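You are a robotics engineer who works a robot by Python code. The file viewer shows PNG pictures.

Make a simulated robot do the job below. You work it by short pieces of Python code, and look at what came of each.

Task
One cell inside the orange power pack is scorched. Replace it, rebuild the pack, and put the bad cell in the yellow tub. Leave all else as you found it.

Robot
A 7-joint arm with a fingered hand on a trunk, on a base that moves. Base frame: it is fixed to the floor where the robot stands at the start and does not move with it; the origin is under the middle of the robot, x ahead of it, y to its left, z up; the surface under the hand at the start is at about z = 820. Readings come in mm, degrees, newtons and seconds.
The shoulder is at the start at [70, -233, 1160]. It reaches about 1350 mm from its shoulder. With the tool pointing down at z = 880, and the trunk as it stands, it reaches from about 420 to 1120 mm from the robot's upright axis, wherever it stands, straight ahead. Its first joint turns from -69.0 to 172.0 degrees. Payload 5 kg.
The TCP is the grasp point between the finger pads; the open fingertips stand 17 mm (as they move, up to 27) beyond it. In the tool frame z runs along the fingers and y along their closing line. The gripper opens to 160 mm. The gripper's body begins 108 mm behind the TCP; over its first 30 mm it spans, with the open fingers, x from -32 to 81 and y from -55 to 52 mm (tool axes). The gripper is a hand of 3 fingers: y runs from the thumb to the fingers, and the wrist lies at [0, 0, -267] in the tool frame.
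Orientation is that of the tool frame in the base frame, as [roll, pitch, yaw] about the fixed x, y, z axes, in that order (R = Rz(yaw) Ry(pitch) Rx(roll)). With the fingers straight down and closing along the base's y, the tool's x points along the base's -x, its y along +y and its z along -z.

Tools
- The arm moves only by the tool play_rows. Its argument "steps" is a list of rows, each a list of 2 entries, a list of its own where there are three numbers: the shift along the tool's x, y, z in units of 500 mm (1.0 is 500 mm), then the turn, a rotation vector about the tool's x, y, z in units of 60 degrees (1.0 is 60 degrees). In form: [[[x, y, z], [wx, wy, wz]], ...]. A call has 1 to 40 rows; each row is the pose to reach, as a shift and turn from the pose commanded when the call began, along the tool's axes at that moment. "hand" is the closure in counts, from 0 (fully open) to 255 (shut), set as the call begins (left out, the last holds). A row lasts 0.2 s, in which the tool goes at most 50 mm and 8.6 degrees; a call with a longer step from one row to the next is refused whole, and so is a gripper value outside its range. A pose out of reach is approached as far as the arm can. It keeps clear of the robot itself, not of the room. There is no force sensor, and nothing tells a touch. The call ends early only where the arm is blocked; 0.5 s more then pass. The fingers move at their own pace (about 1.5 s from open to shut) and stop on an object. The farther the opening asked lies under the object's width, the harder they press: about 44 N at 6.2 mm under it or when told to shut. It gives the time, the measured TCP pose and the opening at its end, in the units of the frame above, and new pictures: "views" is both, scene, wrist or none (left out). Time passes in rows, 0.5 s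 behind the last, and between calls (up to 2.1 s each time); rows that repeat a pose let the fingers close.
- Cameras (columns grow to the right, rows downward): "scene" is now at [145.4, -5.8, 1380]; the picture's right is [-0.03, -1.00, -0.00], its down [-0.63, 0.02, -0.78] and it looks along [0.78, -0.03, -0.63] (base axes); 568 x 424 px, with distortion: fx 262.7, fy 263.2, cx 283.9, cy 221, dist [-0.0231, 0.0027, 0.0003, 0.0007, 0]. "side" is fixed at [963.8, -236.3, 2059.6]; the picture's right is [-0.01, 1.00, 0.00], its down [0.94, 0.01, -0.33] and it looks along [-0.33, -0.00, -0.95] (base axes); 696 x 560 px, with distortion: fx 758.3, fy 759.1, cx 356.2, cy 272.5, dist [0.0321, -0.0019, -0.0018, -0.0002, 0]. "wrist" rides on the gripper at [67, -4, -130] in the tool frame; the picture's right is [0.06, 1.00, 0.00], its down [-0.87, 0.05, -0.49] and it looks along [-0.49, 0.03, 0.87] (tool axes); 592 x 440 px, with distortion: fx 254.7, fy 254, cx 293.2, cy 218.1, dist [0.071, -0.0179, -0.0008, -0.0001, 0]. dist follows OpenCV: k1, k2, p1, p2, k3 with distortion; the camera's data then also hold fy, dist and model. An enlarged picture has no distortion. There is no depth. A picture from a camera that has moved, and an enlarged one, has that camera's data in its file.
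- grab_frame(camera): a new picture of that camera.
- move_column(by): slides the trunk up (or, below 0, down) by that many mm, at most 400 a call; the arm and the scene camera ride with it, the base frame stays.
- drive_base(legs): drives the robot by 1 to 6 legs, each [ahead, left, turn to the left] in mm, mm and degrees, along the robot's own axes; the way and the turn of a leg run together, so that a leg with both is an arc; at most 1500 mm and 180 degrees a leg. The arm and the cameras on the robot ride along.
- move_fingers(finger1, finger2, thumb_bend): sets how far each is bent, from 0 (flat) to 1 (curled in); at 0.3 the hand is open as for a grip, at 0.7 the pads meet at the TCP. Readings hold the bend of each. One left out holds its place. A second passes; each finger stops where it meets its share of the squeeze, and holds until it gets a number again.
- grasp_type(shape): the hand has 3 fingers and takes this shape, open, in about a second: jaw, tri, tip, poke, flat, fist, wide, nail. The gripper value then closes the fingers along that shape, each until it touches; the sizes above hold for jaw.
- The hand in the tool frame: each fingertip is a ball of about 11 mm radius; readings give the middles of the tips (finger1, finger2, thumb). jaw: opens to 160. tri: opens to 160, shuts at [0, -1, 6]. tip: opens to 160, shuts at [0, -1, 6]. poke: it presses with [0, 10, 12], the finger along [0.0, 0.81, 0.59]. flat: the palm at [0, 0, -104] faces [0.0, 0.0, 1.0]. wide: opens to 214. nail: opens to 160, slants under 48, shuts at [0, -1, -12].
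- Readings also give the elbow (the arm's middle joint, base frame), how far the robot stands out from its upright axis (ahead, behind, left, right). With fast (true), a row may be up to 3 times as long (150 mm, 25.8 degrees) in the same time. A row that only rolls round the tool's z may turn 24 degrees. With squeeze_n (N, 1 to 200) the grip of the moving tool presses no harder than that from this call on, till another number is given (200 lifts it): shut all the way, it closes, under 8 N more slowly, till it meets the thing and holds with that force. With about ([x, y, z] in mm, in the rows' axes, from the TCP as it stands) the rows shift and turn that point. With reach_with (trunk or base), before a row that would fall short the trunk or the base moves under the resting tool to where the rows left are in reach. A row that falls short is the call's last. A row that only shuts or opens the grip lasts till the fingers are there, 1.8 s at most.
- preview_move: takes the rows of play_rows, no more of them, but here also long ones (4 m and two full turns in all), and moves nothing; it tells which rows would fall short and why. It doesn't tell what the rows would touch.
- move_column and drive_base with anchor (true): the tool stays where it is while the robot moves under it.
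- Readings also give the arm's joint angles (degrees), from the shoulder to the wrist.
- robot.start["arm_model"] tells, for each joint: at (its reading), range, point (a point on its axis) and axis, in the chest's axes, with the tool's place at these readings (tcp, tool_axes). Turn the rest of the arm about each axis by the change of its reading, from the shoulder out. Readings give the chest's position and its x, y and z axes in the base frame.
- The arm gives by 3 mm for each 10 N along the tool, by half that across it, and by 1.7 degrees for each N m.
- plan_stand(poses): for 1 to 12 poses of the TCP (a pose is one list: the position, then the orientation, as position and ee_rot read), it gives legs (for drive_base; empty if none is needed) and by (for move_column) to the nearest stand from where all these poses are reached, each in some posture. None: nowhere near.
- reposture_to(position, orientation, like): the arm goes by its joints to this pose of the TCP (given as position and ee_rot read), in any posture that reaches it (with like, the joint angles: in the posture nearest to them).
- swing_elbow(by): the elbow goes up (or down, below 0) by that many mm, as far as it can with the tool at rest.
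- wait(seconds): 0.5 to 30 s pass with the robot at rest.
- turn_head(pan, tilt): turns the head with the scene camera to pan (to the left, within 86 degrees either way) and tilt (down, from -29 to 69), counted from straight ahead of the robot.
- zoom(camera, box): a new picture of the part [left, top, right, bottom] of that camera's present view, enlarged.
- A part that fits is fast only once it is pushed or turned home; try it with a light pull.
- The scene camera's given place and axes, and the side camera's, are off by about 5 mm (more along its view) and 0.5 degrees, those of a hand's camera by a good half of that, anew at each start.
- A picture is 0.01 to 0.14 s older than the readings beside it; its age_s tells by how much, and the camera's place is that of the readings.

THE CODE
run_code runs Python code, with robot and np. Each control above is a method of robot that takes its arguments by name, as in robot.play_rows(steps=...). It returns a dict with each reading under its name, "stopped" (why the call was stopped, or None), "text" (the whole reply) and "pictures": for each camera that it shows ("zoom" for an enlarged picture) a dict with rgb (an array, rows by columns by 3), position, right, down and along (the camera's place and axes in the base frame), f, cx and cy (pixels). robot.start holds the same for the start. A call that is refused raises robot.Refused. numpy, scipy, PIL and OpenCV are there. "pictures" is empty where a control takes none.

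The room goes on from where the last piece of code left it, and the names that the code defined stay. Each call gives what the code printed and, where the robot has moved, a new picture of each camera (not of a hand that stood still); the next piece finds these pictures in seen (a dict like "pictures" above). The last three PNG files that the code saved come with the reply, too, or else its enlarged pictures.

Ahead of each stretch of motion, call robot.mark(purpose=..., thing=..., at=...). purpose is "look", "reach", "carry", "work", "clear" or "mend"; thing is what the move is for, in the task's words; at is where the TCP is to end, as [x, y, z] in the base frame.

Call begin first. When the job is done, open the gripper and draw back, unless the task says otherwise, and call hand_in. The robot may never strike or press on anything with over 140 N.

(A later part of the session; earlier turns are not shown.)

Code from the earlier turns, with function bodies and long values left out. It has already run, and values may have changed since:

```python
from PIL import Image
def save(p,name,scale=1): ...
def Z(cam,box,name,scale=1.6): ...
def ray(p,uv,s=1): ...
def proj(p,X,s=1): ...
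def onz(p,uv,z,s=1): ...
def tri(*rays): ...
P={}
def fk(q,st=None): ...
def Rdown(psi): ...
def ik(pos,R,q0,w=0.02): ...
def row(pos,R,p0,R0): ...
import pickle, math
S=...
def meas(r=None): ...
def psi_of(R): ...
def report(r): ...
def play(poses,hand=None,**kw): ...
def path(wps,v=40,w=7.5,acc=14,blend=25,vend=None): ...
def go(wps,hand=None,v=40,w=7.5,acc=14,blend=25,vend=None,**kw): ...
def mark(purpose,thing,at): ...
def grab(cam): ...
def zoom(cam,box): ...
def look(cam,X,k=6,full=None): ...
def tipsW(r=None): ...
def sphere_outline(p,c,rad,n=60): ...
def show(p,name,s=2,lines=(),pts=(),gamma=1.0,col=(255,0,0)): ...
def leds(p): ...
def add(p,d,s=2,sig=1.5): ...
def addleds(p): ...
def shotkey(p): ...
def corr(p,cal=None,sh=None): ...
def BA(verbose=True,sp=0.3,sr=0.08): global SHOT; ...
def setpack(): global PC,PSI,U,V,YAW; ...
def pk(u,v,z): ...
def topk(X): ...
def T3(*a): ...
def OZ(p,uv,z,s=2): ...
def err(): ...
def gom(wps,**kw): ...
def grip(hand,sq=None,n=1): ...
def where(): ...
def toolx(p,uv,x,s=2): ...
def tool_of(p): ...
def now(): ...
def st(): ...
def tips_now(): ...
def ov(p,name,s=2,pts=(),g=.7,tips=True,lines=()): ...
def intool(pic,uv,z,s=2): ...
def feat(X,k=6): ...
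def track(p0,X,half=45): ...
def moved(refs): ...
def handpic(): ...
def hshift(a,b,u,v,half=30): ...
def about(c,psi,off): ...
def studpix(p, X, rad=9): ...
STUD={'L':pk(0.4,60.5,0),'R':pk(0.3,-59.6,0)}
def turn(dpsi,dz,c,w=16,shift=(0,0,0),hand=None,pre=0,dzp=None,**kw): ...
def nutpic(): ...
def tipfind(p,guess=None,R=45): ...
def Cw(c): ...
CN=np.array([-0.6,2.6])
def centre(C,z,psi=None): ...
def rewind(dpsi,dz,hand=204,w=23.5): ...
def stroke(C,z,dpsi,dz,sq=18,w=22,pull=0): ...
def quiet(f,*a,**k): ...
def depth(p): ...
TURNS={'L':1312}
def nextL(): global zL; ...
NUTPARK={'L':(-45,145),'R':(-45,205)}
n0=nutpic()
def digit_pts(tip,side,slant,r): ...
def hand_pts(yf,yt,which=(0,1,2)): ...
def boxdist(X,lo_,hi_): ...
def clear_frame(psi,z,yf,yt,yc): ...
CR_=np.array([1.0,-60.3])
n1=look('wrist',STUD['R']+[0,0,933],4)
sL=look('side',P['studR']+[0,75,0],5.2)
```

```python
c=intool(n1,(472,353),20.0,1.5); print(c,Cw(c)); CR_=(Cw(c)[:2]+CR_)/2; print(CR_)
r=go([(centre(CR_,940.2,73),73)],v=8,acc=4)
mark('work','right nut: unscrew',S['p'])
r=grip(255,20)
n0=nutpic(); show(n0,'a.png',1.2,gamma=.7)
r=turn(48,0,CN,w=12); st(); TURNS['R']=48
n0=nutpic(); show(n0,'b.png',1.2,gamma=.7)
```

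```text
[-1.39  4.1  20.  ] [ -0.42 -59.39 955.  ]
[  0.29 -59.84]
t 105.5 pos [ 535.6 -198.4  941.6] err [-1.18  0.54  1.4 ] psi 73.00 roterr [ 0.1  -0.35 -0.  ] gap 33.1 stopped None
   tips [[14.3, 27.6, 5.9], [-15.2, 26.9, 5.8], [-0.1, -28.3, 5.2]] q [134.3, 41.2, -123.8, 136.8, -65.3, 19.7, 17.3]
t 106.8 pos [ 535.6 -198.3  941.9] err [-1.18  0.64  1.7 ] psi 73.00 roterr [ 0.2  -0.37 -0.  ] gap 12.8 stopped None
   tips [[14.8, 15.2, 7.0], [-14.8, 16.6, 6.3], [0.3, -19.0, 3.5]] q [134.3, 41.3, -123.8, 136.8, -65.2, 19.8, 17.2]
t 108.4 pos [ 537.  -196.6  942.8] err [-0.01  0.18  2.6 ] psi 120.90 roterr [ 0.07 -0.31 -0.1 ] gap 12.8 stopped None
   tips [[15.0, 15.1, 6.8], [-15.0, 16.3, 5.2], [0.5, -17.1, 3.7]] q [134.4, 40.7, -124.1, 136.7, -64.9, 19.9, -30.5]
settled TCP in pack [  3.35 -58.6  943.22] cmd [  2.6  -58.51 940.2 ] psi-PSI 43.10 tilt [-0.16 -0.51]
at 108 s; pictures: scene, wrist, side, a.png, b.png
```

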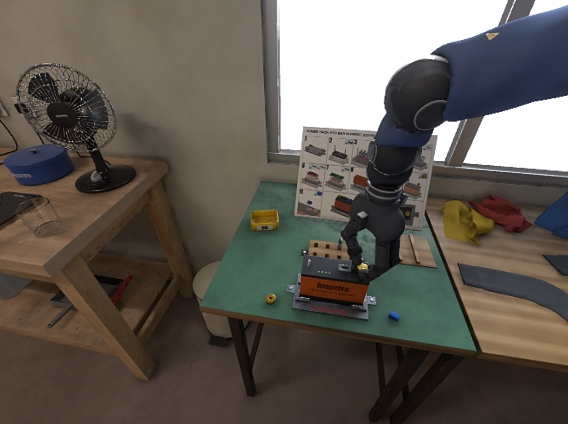

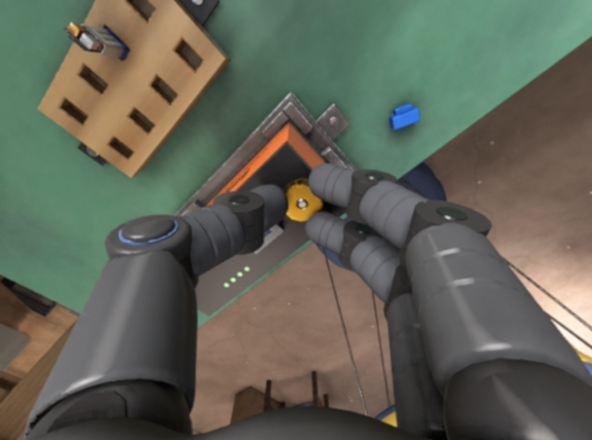

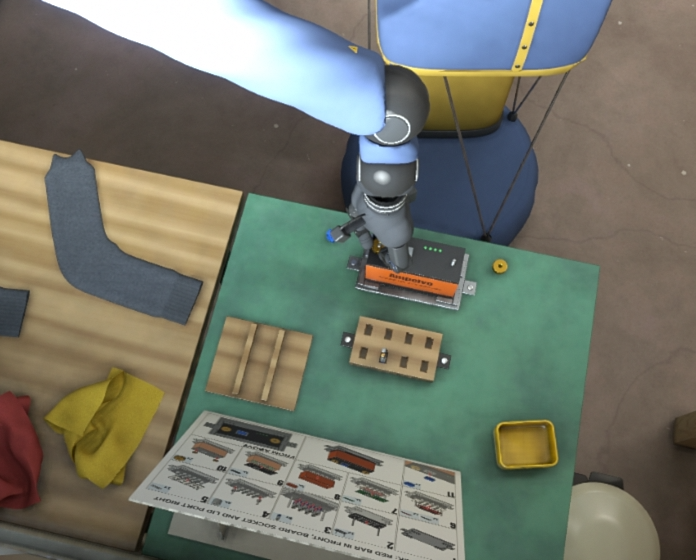

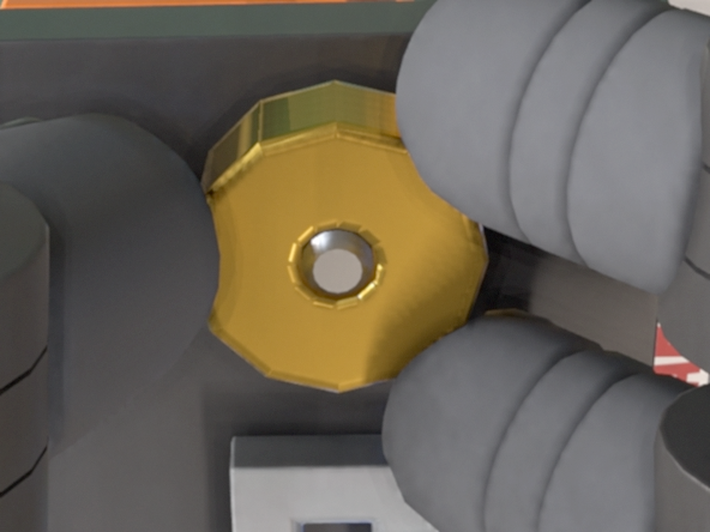

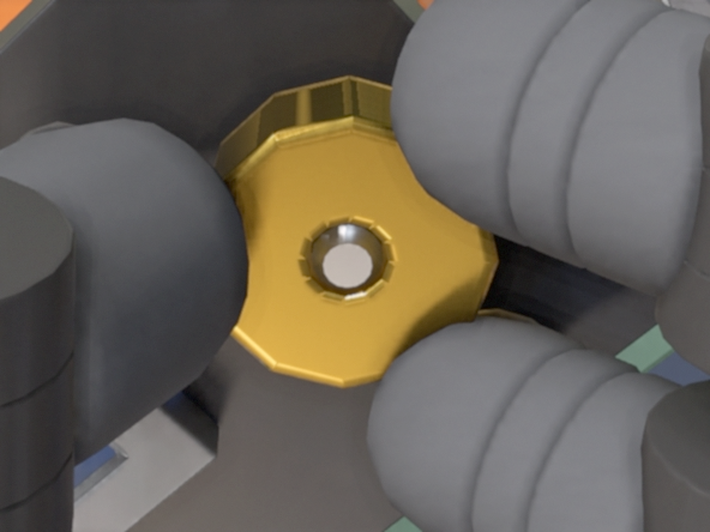

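```python
def spin(C,segs,c=None,hand=None,pre=0,**kw):
    """segs: list of (psi_end, z_end, w): turn about the commanded centre C; w=0 gives a plain z row count in place of a turn"""
    c=CN if c is None else c; cc=np.array([c[0],c[1],0]); ps=S['psi']; z=S['p'][2]; poses=[(S['p'],S['R'])]*pre
    for pe,ze,w in segs:
        if w<0: f=(1-np.cos(np.pi*np.arange(1,-w+1)/-w))/2
        else:
            n=int(np.ceil(abs(pe-ps)/w))+2; vel=np.minimum(1,np.minimum((np.arange(n)+1)/3,(n-np.arange(n))/3)); f=np.cumsum(vel)/vel.sum()
        for a in f:
            R=Rdown(ps+(pe-ps)*a); poses.append((pk(C[0],C[1],z+(ze-z)*a)-R@cc,R))
        ps,z=pe,ze
    r=play(poses,hand,**kw); S['psi']=ps; return r
CC=np.array([-0.3,3.2])
r=spin(CR_,[(121,953,-2),(-76,953,23)],CC,hand=235,pre=1); st()
n1=nutpic(); ov(n1,'a.png',1.5); print(intool(n1,tipfind(n1,(295,200)),18,1))
```

```text
t 111.7 pos [ 531.2 -198.4  953.1] err [-0.09 -0.31  0.1 ] psi -76.30 roterr [-0.12  0.07 -0.3 ] gap 13.2 stopped None
   tips [[15.2, 16.7, 6.0], [-15.0, 16.3, 5.2], [0.4, -17.9, 4.6]] q [132.8, 42.3, -119.7, 137.0, -68.6, 21.4, 166.8]
settled TCP in pack [ -3.48 -59.43 952.93] cmd [ -2.72 -60.98 953.  ] psi-PSI -154.29 tilt [0.01 0.19]
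[-0.73  3.27 18.  ]
at 112 s; pictures: scene, wrist, side, a.png
```

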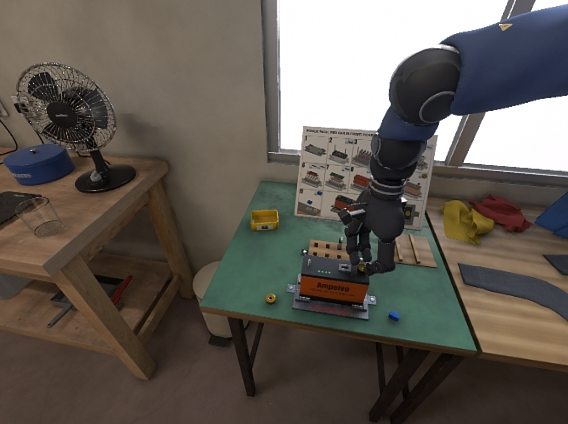

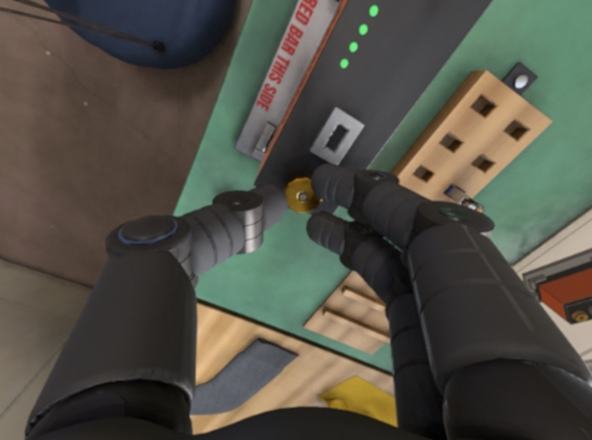

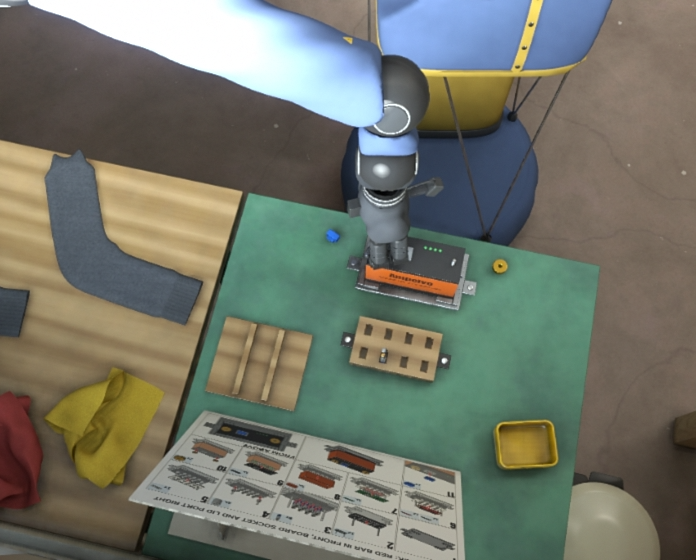

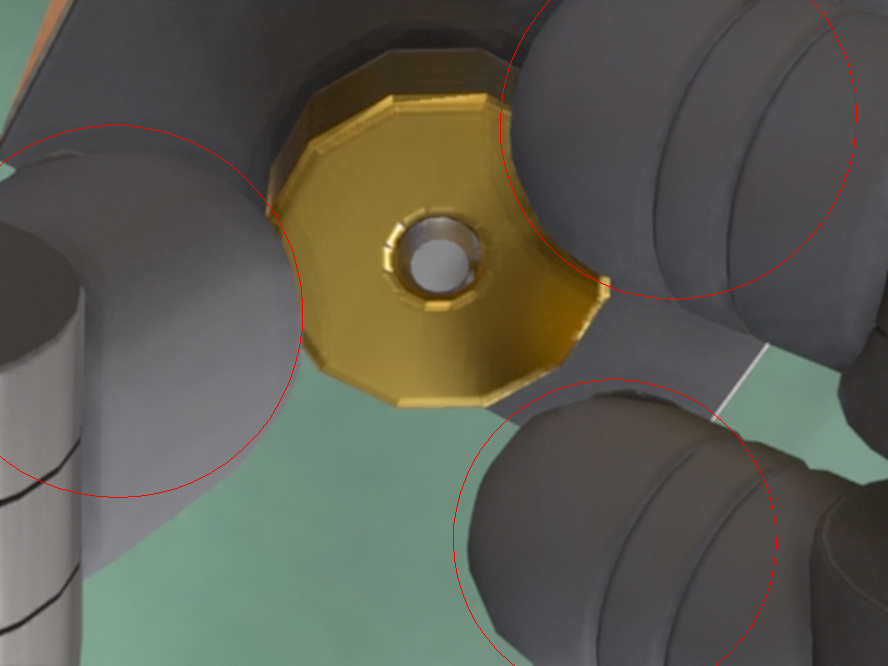

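```python
r=spin(CR_,[(-76,944.8,-3),(256,945.4,20)],CC); st(); TURNS['R']+=332
n0=nutpic(); ov(n0,'a.png',1.5)
sL=look('side',P['studR']+[0,55,0],5.2); ov(sL,'b.png',1.5,tips=False,pts=[P['studL'],P['studR']],g=1)
```

```text
t 116.4 pos [ 530.9 -195.5  946. ] err [-0.54  1.04  0.6 ] psi -103.80 roterr [ 0.15 -0.24  0.2 ] gap 13.4 stopped None
   tips [[15.1, 16.8, 7.6], [-16.0, 17.5, 5.5], [0.4, -17.9, 4.6]] q [137.2, 39.8, -126.8, 137.3, -62.2, 20.8, -165.0]
settled TCP in pack [ -4.33 -57.45 944.95] cmd [ -2.9  -59.44 945.4 ] psi-PSI -181.81 tilt [ 0.39 -0.06]
at 116 s; pictures: scene, wrist, side, a.png, b.png
```

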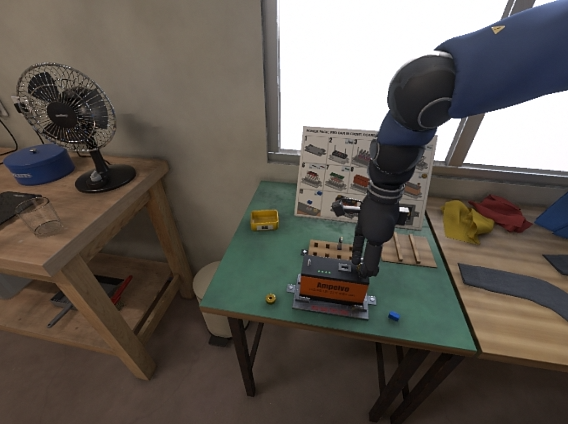

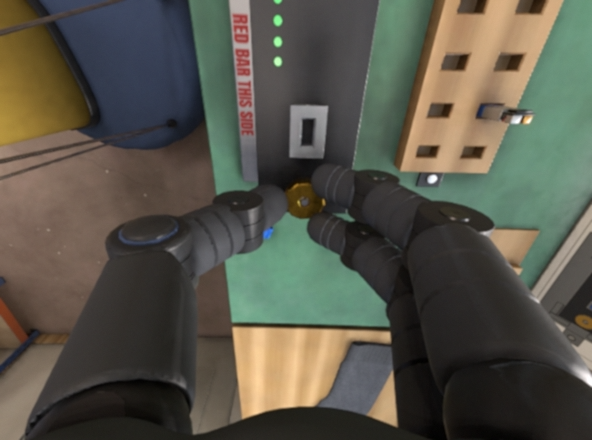

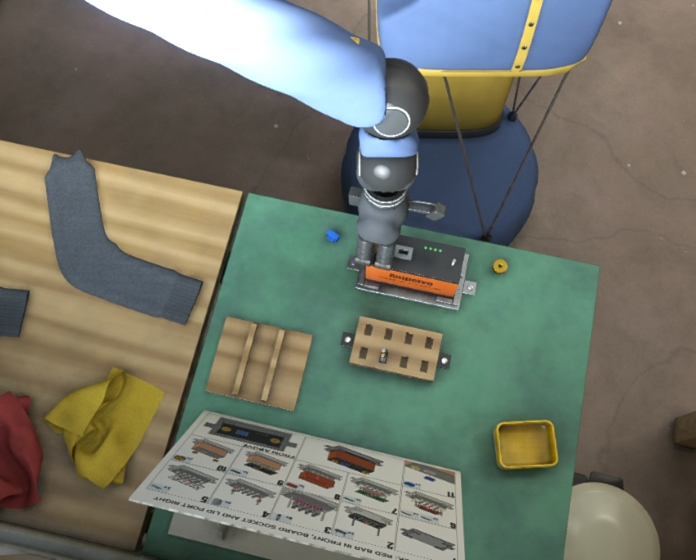

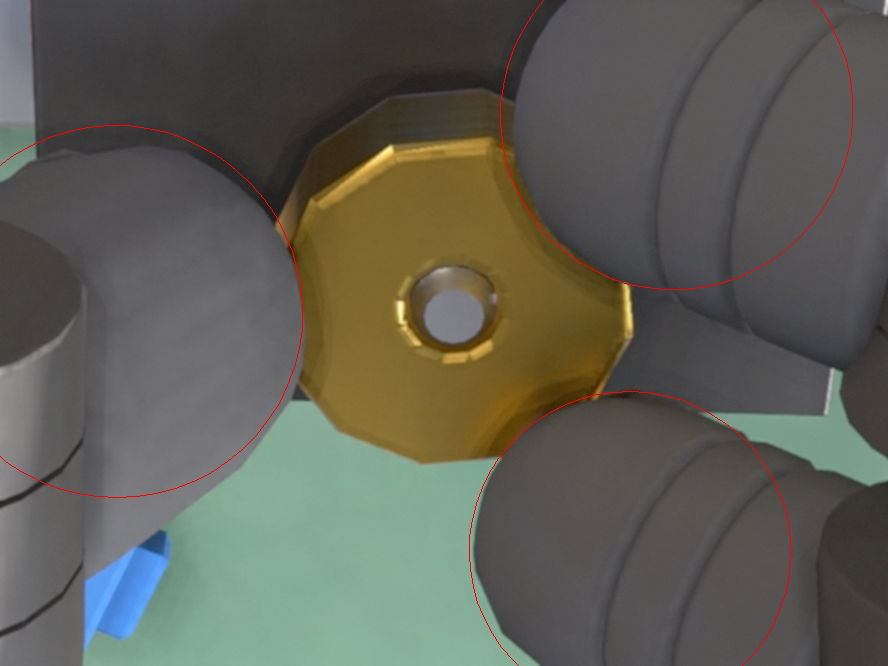

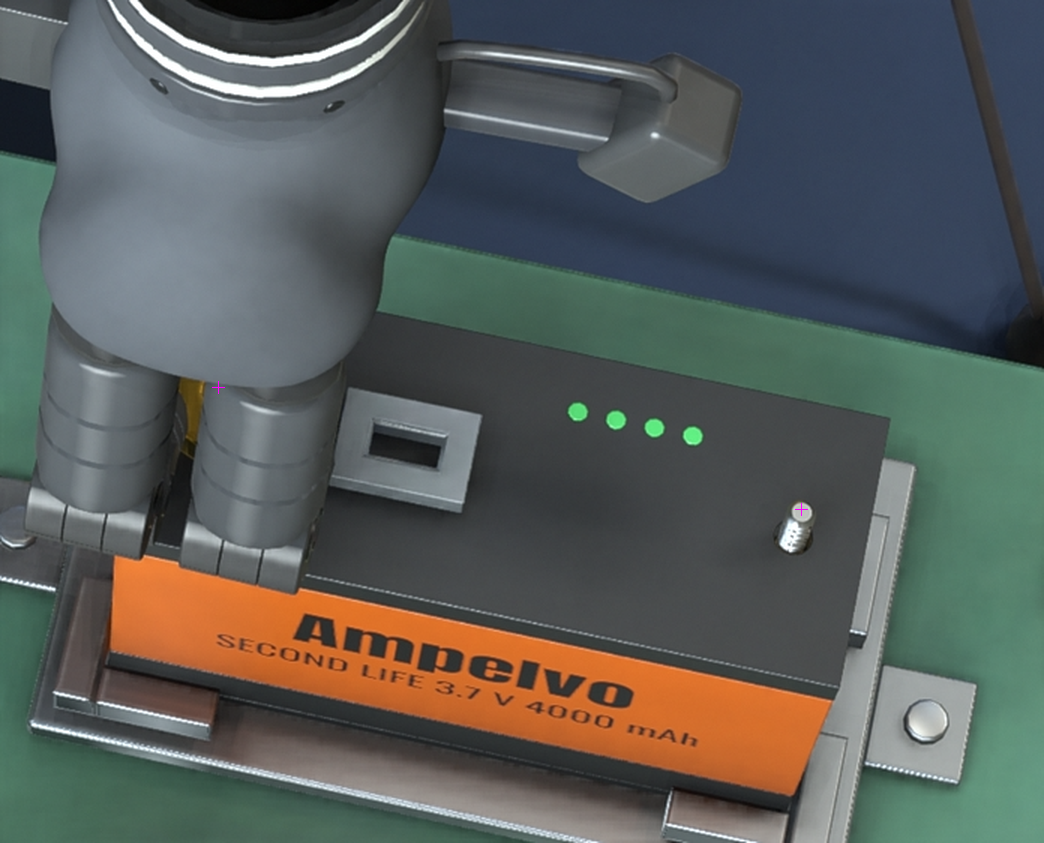

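```python
TURNS['R']=48+60
CC=np.array([-0.3,3.6]); CR_=CR_+np.array([0.5,-0.3])
r=spin(CR_,[(256,953.5,-2),(-76,953.5,23.5),(-76,945.0,-3),(256,945.8,20)],CC,hand=243); st()
n0=nutpic(); ov(n0,'a.png',1.5)
```

```text
Traceback (most recent call last):
  File "code55", line 4, in <module>
    r=spin(CR_,[(256,953.5,-2),(-76,953.5,23.5),(-76,945.0,-3),(256,945.8,20)],CC,hand=243); st()
  File "code53", line 12, in spin
    r=play(poses,hand,**kw); S['psi']=ps; return r
  File "code8", line 14, in play
    r=robot.play_rows(steps=steps,**kw)
Refused: the rows must be a list of 1 to 40 entries
at 116 s; pictures: none, as the robot has not moved
```

```python
r=spin(CR_,[(256,953.5,-2),(-76,953.5,23.5)],CC,hand=243)
r=spin(CR_,[(-76,945.0,-3),(256,945.8,20)],CC); st()
n0=nutpic(); ov(n0,'a.png',1.5)
```

```text
t 120.8 pos [ 530.9 -198.   954.5] err [-0.43  0.59  1.  ] psi -76.30 roterr [ 0.  -0.  -0.3] gap 6.5 stopped None
   tips [[15.0, 13.7, 6.1], [-15.2, 13.7, 6.3], [0.4, -15.2, 4.9]] q [133.3, 42.1, -120.1, 137.0, -68.2, 21.6, 166.9]
t 125.7 pos [ 532.  -197.1  948.5] err [ 0.52 -0.26  2.7 ] psi -104.10 roterr [-0.17 -0.27 -0.1 ] gap 7.5 stopped None
   tips [[15.2, 14.3, 6.7], [-14.8, 12.6, 5.7], [0.3, -14.8, 3.4]] q [137.2, 39.7, -126.5, 137.2, -62.8, 21.0, -165.0]
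settled TCP in pack [ -4.97 -58.16 946.81] cmd [ -2.8  -59.72 945.8 ] psi-PSI -181.80 tilt [-0.03 -0.15]
at 126 s; pictures: scene, wrist, side, a.png
```

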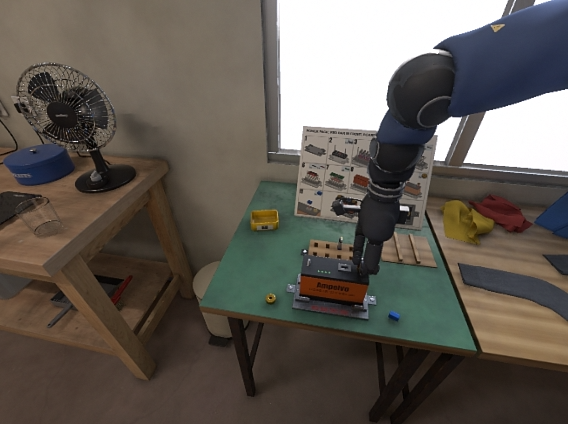

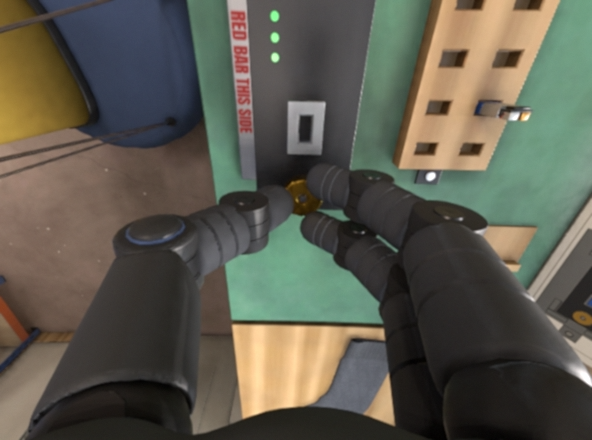

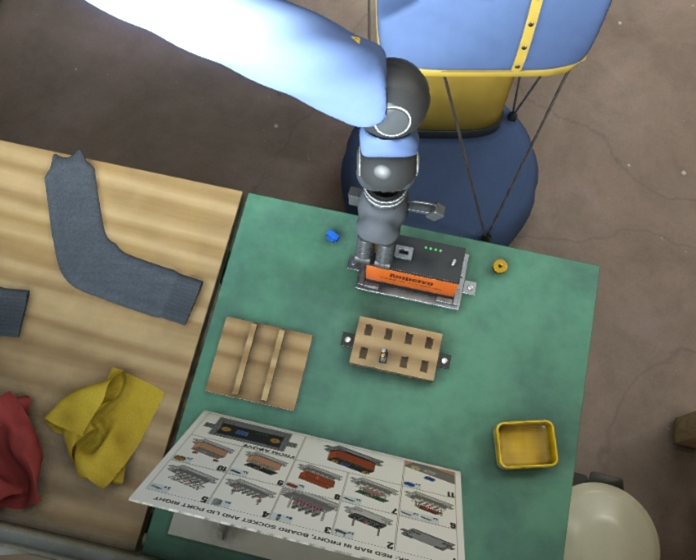

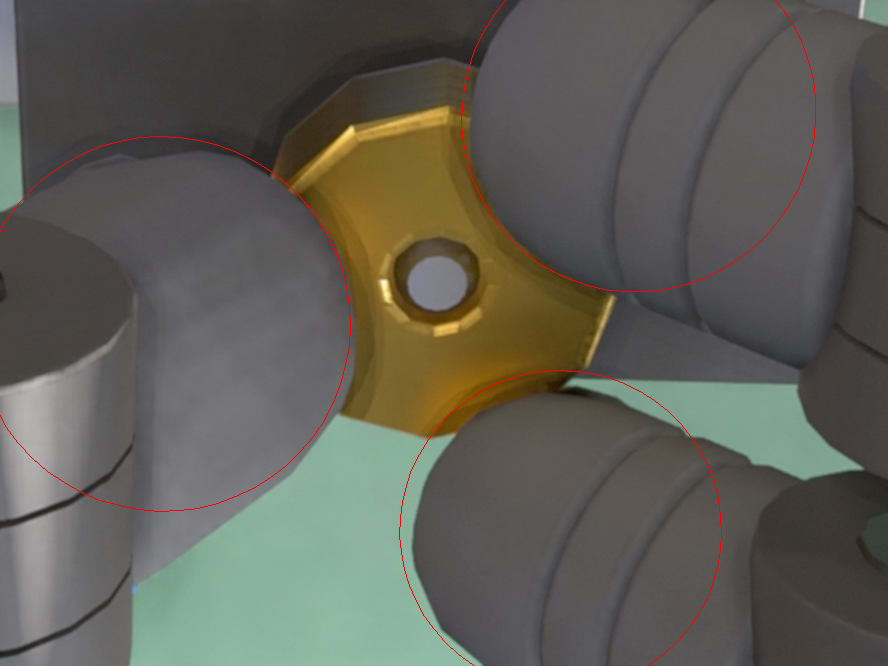

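```python
def rimstroke(z0,dz=0.9):
    quiet(spin,CR_,[(256,z0+8.5,-2),(-76,z0+8.5,23.5)],CC)
    r=quiet(spin,CR_,[(-76,z0,-3),(256,z0+dz,20)],CC)
    n0=nutpic(); print('err z %.2f'%((now()[0]+meas()[0])[2]/2-S['p'][2]),r['fingertips']); return n0
def strip(pics,name='a.png',box=(60,330,150,430),s=2):
    a=np.hstack([p['rgb'][box[0]:box[1],box[2]:box[3]] for p in pics]); a=(255*(a/255.)**.7).astype(np.uint8)
    Image.fromarray(a).resize((a.shape[1]*s,a.shape[0]*s),Image.LANCZOS).save(name)
strip([rimstroke(945.0),rimstroke(945.9)])
```

```text
err z 2.54 [[14.7, 14.3, 6.6], [-14.7, 14.7, 7.0], [0.0, -15.2, 5.2]]
err z 2.33 [[15.0, 14.9, 5.6], [-15.0, 15.6, 6.9], [-0.3, -14.8, 5.4]]
at 144 s; pictures: scene, wrist, side, a.png
```

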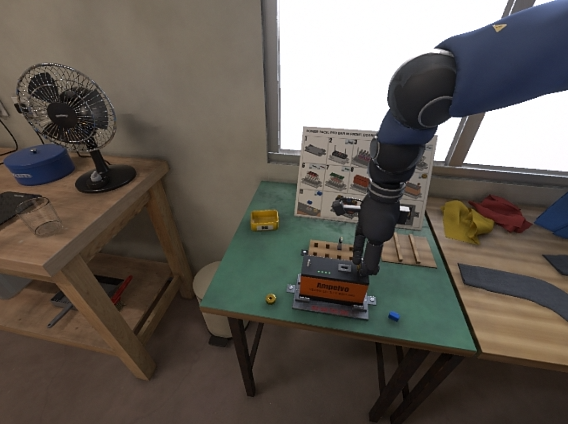

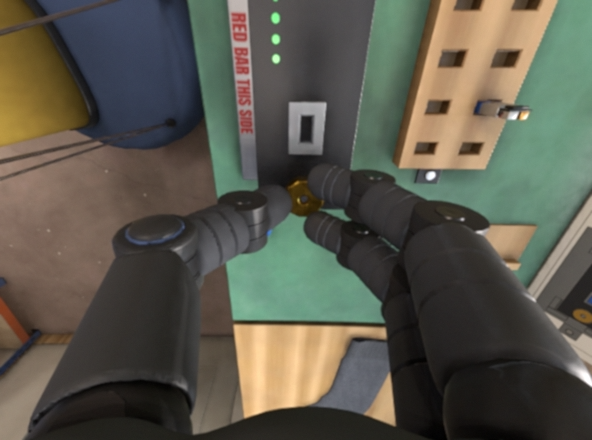

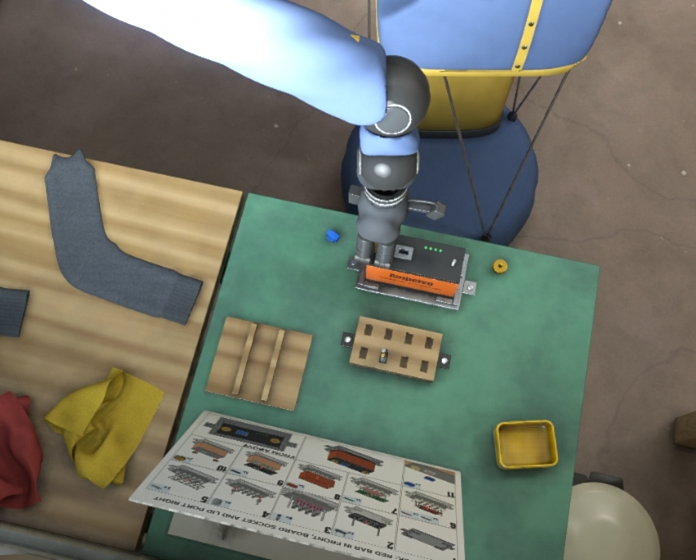

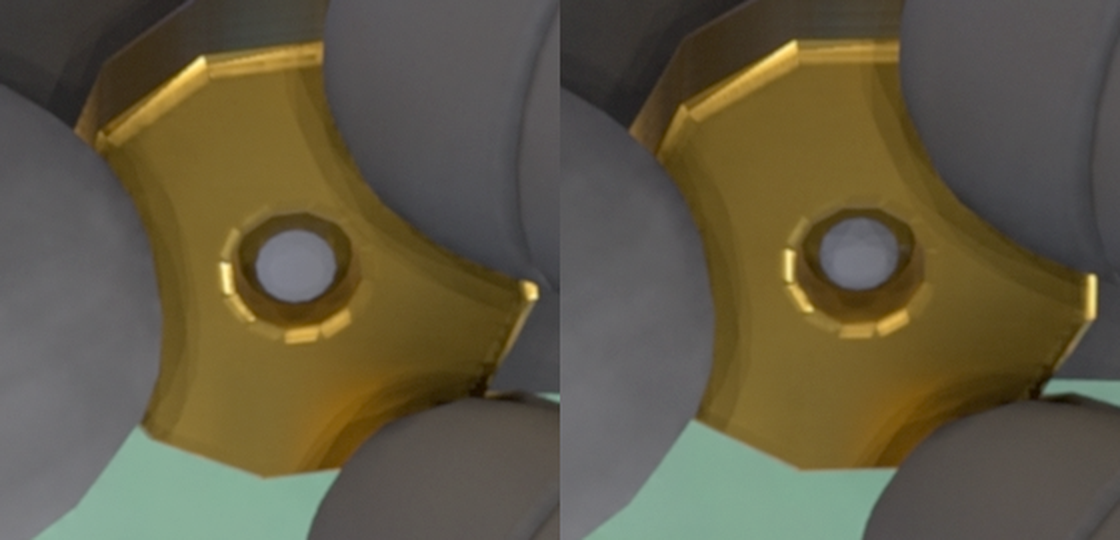

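```python
strip([rimstroke(946.8),rimstroke(947.7)])
```

```text
err z 2.33 [[14.7, 13.8, 6.2], [-15.3, 13.4, 5.8], [0.6, -15.8, 4.9]]
err z 2.03 [[14.5, 14.7, 6.0], [-15.0, 13.7, 5.5], [0.3, -15.8, 5.0]]
at 163 s; pictures: scene, wrist, side, a.png
```

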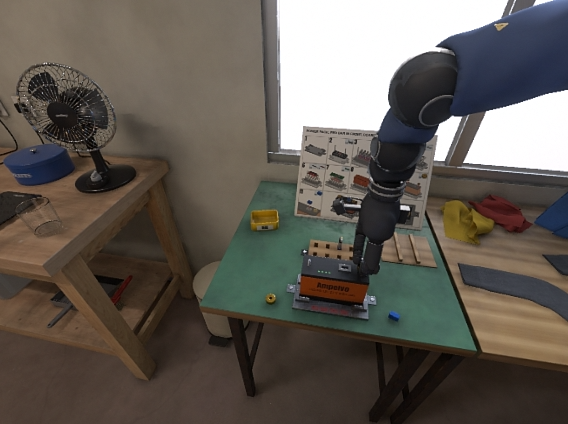

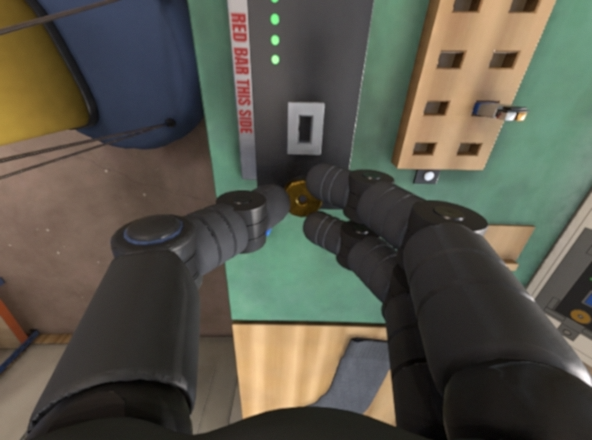

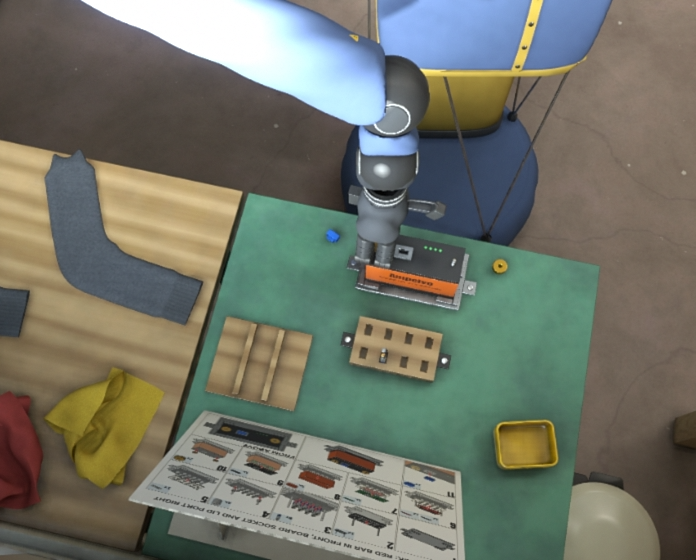

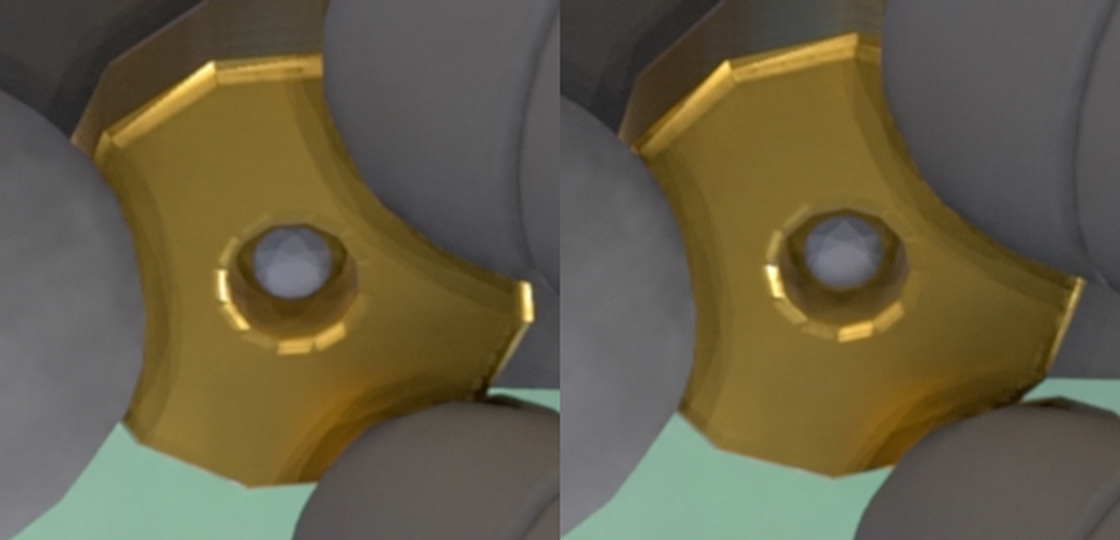

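```python
print([round(clear_frame(ps,942,26.5,-27.5,2.6),1) for ps in (236,246,256)],[round(clear_frame(ps,942,19.5,-21,2.6),1) for ps in (216,226,236,246,256)])
r=spin(CR_,[(256,942.0,-4)],CN,hand=206,pre=1)
r=grip(255,16)
n0=nutpic()
r=spin(CR_,[(260,945.0,-3)],CN); st()
n1=nutpic(); strip([n0,n1],box=(90,360,150,430))
```

```text
[np.float64(12.5), np.float64(13.0), np.float64(8.9)] [np.float64(3.2), np.float64(6.6), np.float64(10.2), np.float64(7.9), np.float64(4.5)]
t 164.5 pos [ 532.3 -194.5  943.1] err [-0.22  2.29  1.1 ] psi -104.00 roterr [ 0.02 -0.32 -0.  ] gap 31.8 stopped None
   tips [[14.4, 25.9, 7.0], [-14.4, 26.0, 6.1], [0.1, -28.1, 5.4]] q [136.4, 39.9, -126.4, 137.2, -62.7, 20.2, -165.0]
t 165.9 pos [ 532.2 -194.5  942.9] err [-0.32  2.29  0.9 ] psi -104.00 roterr [ 0.02 -0.32 -0.  ] gap 14.6 stopped None
   tips [[15.1, 14.7, 5.6], [-14.4, 15.8, 5.5], [-0.7, -19.3, 4.3]] q [136.4, 39.9, -126.4, 137.2, -62.7, 20.1, -164.9]
t 166.8 pos [ 531.2 -195.6  945.7] err [-1.24  1.36  0.7 ] psi -100.00 roterr [ 0.18 -0.13 -0.  ] gap 14.6 stopped None
   tips [[15.1, 14.7, 5.6], [-14.4, 15.8, 5.5], [-0.7, -19.3, 4.3]] q [136.6, 40.1, -126.2, 137.1, -62.8, 20.6, -169.1]
settled TCP in pack [ -3.27 -56.91 945.32] cmd [ -1.83 -59.64 945.  ] psi-PSI -177.87 tilt [0.42 0.01]
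at 167 s; pictures: scene, wrist, side, a.png
```

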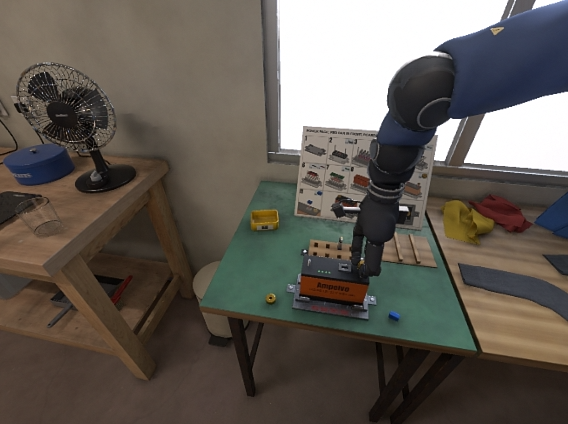

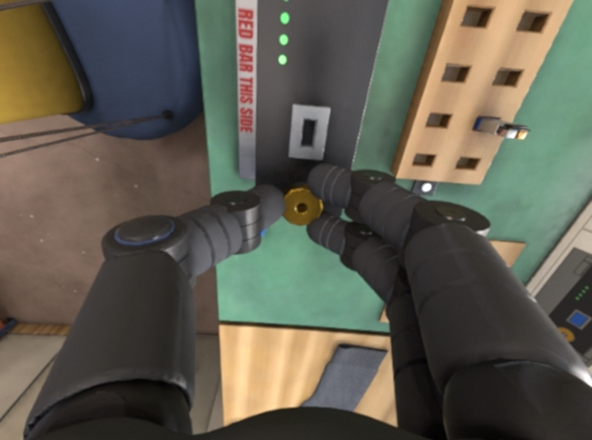

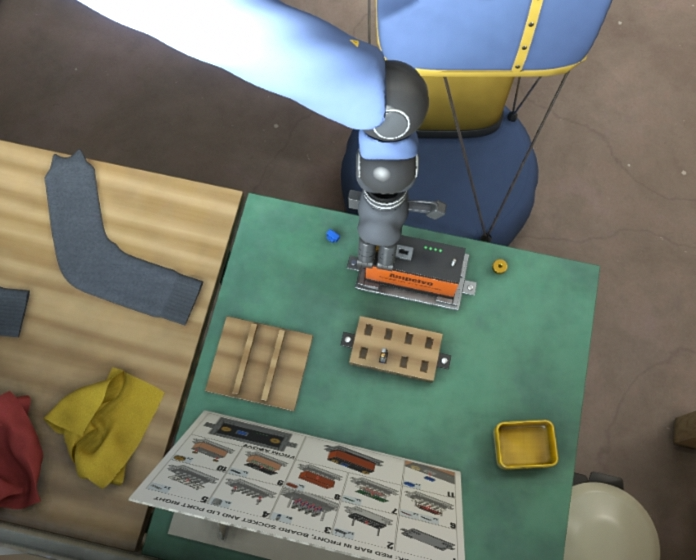

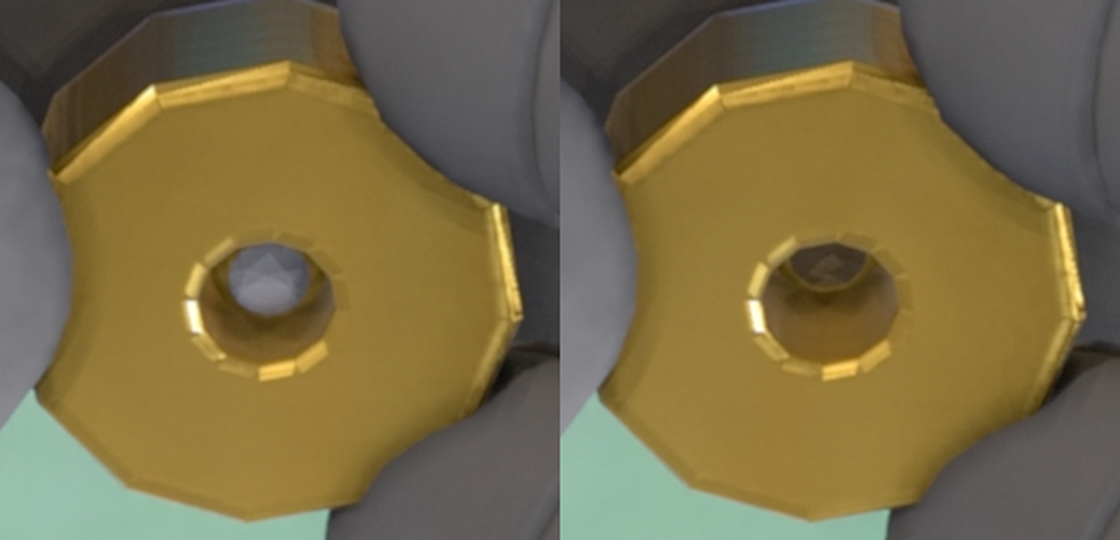

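```python
mark('carry','right nut: set it aside',pk(*NUTPARK['R'],838))
p0=S['p'].copy()
r=go([(p0+[0,0,30],260),(centre((-35,180),975,258),258),(centre(NUTPARK['R'],915,258),258),(centre(NUTPARK['R'],841,258),258)],v=42,acc=10,blend=13,vend=6); S['psi']=258
r=go([(centre(NUTPARK['R'],838.3,258),258)],v=1,acc=1,squeeze_n=5); st()
n0=nutpic()
mark('clear','right nut',pk(*NUTPARK['R'],900))
r=grip(200); n1=nutpic(); strip([n0,n1],box=(90,360,150,430))
```

```text
t 170.1 pos [542.1  73.  842.1] err [-1.02  1.02  1.1 ] psi -102.20 roterr [-0.16 -0.27 -0.2 ] gap 14.5 stopped None
   tips [[15.1, 14.7, 5.6], [-14.4, 15.8, 5.5], [-0.7, -19.3, 4.3]] q [121.2, 8.9, -118.4, 124.4, -54.8, 13.1, -145.9]
t 171.2 pos [542.7  73.3 839.5] err [-0.42  1.32  1.2 ] psi -102.20 roterr [-0.16 -0.27 -0.2 ] gap 14.5 stopped None
   tips [[15.1, 14.7, 5.6], [-15.6, 17.0, 5.5], [-0.1, -19.4, 3.2]] q [121.0, 8.8, -118.4, 124.4, -54.8, 12.8, -145.9]
settled TCP in pack [-47.89 207.82 838.79] cmd [-47.6 205.6 838.3] psi-PSI -180.06 tilt [ 0.05 -0.3 ]
t 172.3 pos [542.6  73.2 839.6] err [-0.52  1.22  1.3 ] psi -102.20 roterr [-0.16 -0.27 -0.2 ] gap 33.3 stopped None
   tips [[14.4, 27.9, 6.9], [-15.2, 28.4, 7.4], [0.0, -28.7, 5.6]] q [121.0, 8.8, -118.4, 124.4, -54.8, 12.9, -145.9]
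at 172 s; pictures: scene, wrist, side, a.png
```

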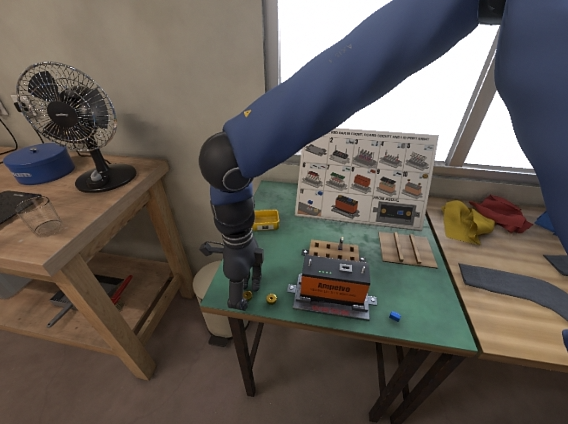

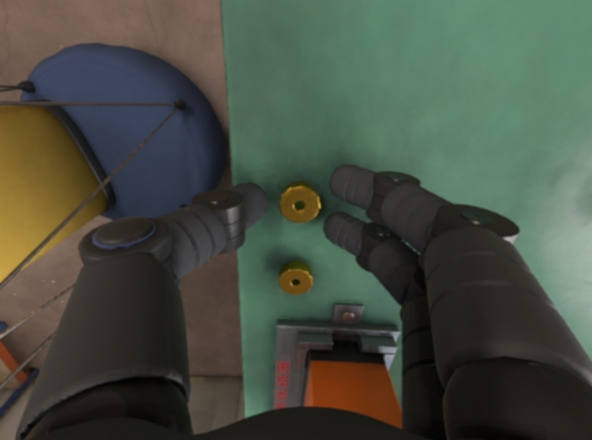

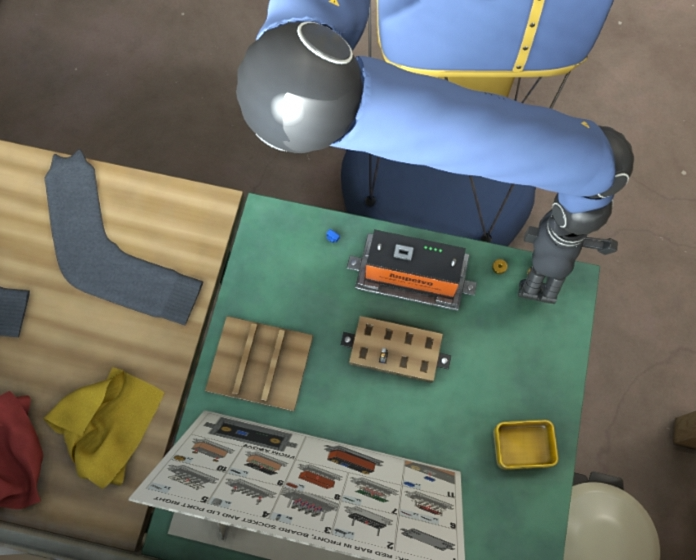

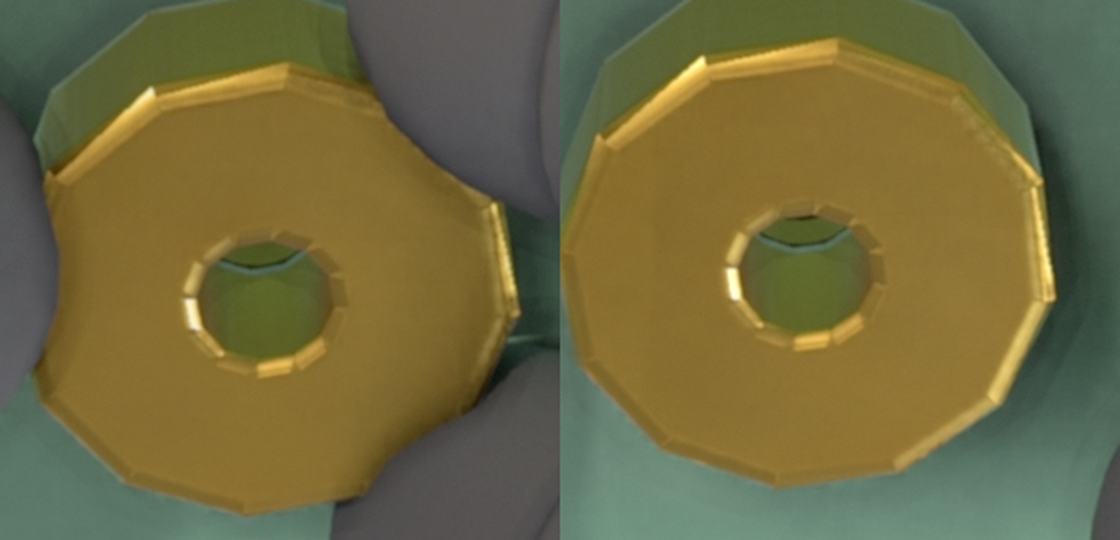

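```python
LC=look('scene',pk(0,0,885),6); ov(LC,'a.png',2,tips=False,g=.6)
LS=look('side',pk(0,0,895),5.6); ov(LS,'b.png',2,tips=False,g=.8,pts=[P['studL'],P['studR']])
mark('reach','orange sleeve with the lid',pk(-1,0,906))
r=go([(centre(NUTPARK['R'],885,258),258),(pk(-40,190,975),225),(pk(-10,60,985),130),(pk(-1,0,982),PSI),(pk(-1,0,962),PSI)],hand=125,v=44,w=8.3,acc=14,blend=14); S['psi']=PSI; st()
W8=grab('wrist'); a=look('wrist',pk(0,-8,920),1.8,W8); ov(a,'c.png',2,pts=[P['studL'],P['studR']]); W8a=a
```

```text
t 177.9 pos [ 545.8 -136.9  962.9] err [0.08 1.92 0.9 ] psi 78.00 roterr [ 0.1  -0.02  0.06] gap 80.8 stopped None
   tips [[15.3, 50.6, 7.2], [-14.8, 51.0, 7.0], [0.2, -52.3, 4.9]] q [127.9, 36.8, -112.5, 133.9, -70.3, 22.1, 17.1]
settled TCP in pack [ -0.62   1.02 961.72] cmd [ -1.  -0. 962.] psi-PSI -0.07 tilt [-0.09 -0.14]
at 178 s; pictures: scene, wrist, side, a.png, b.png, c.png
```

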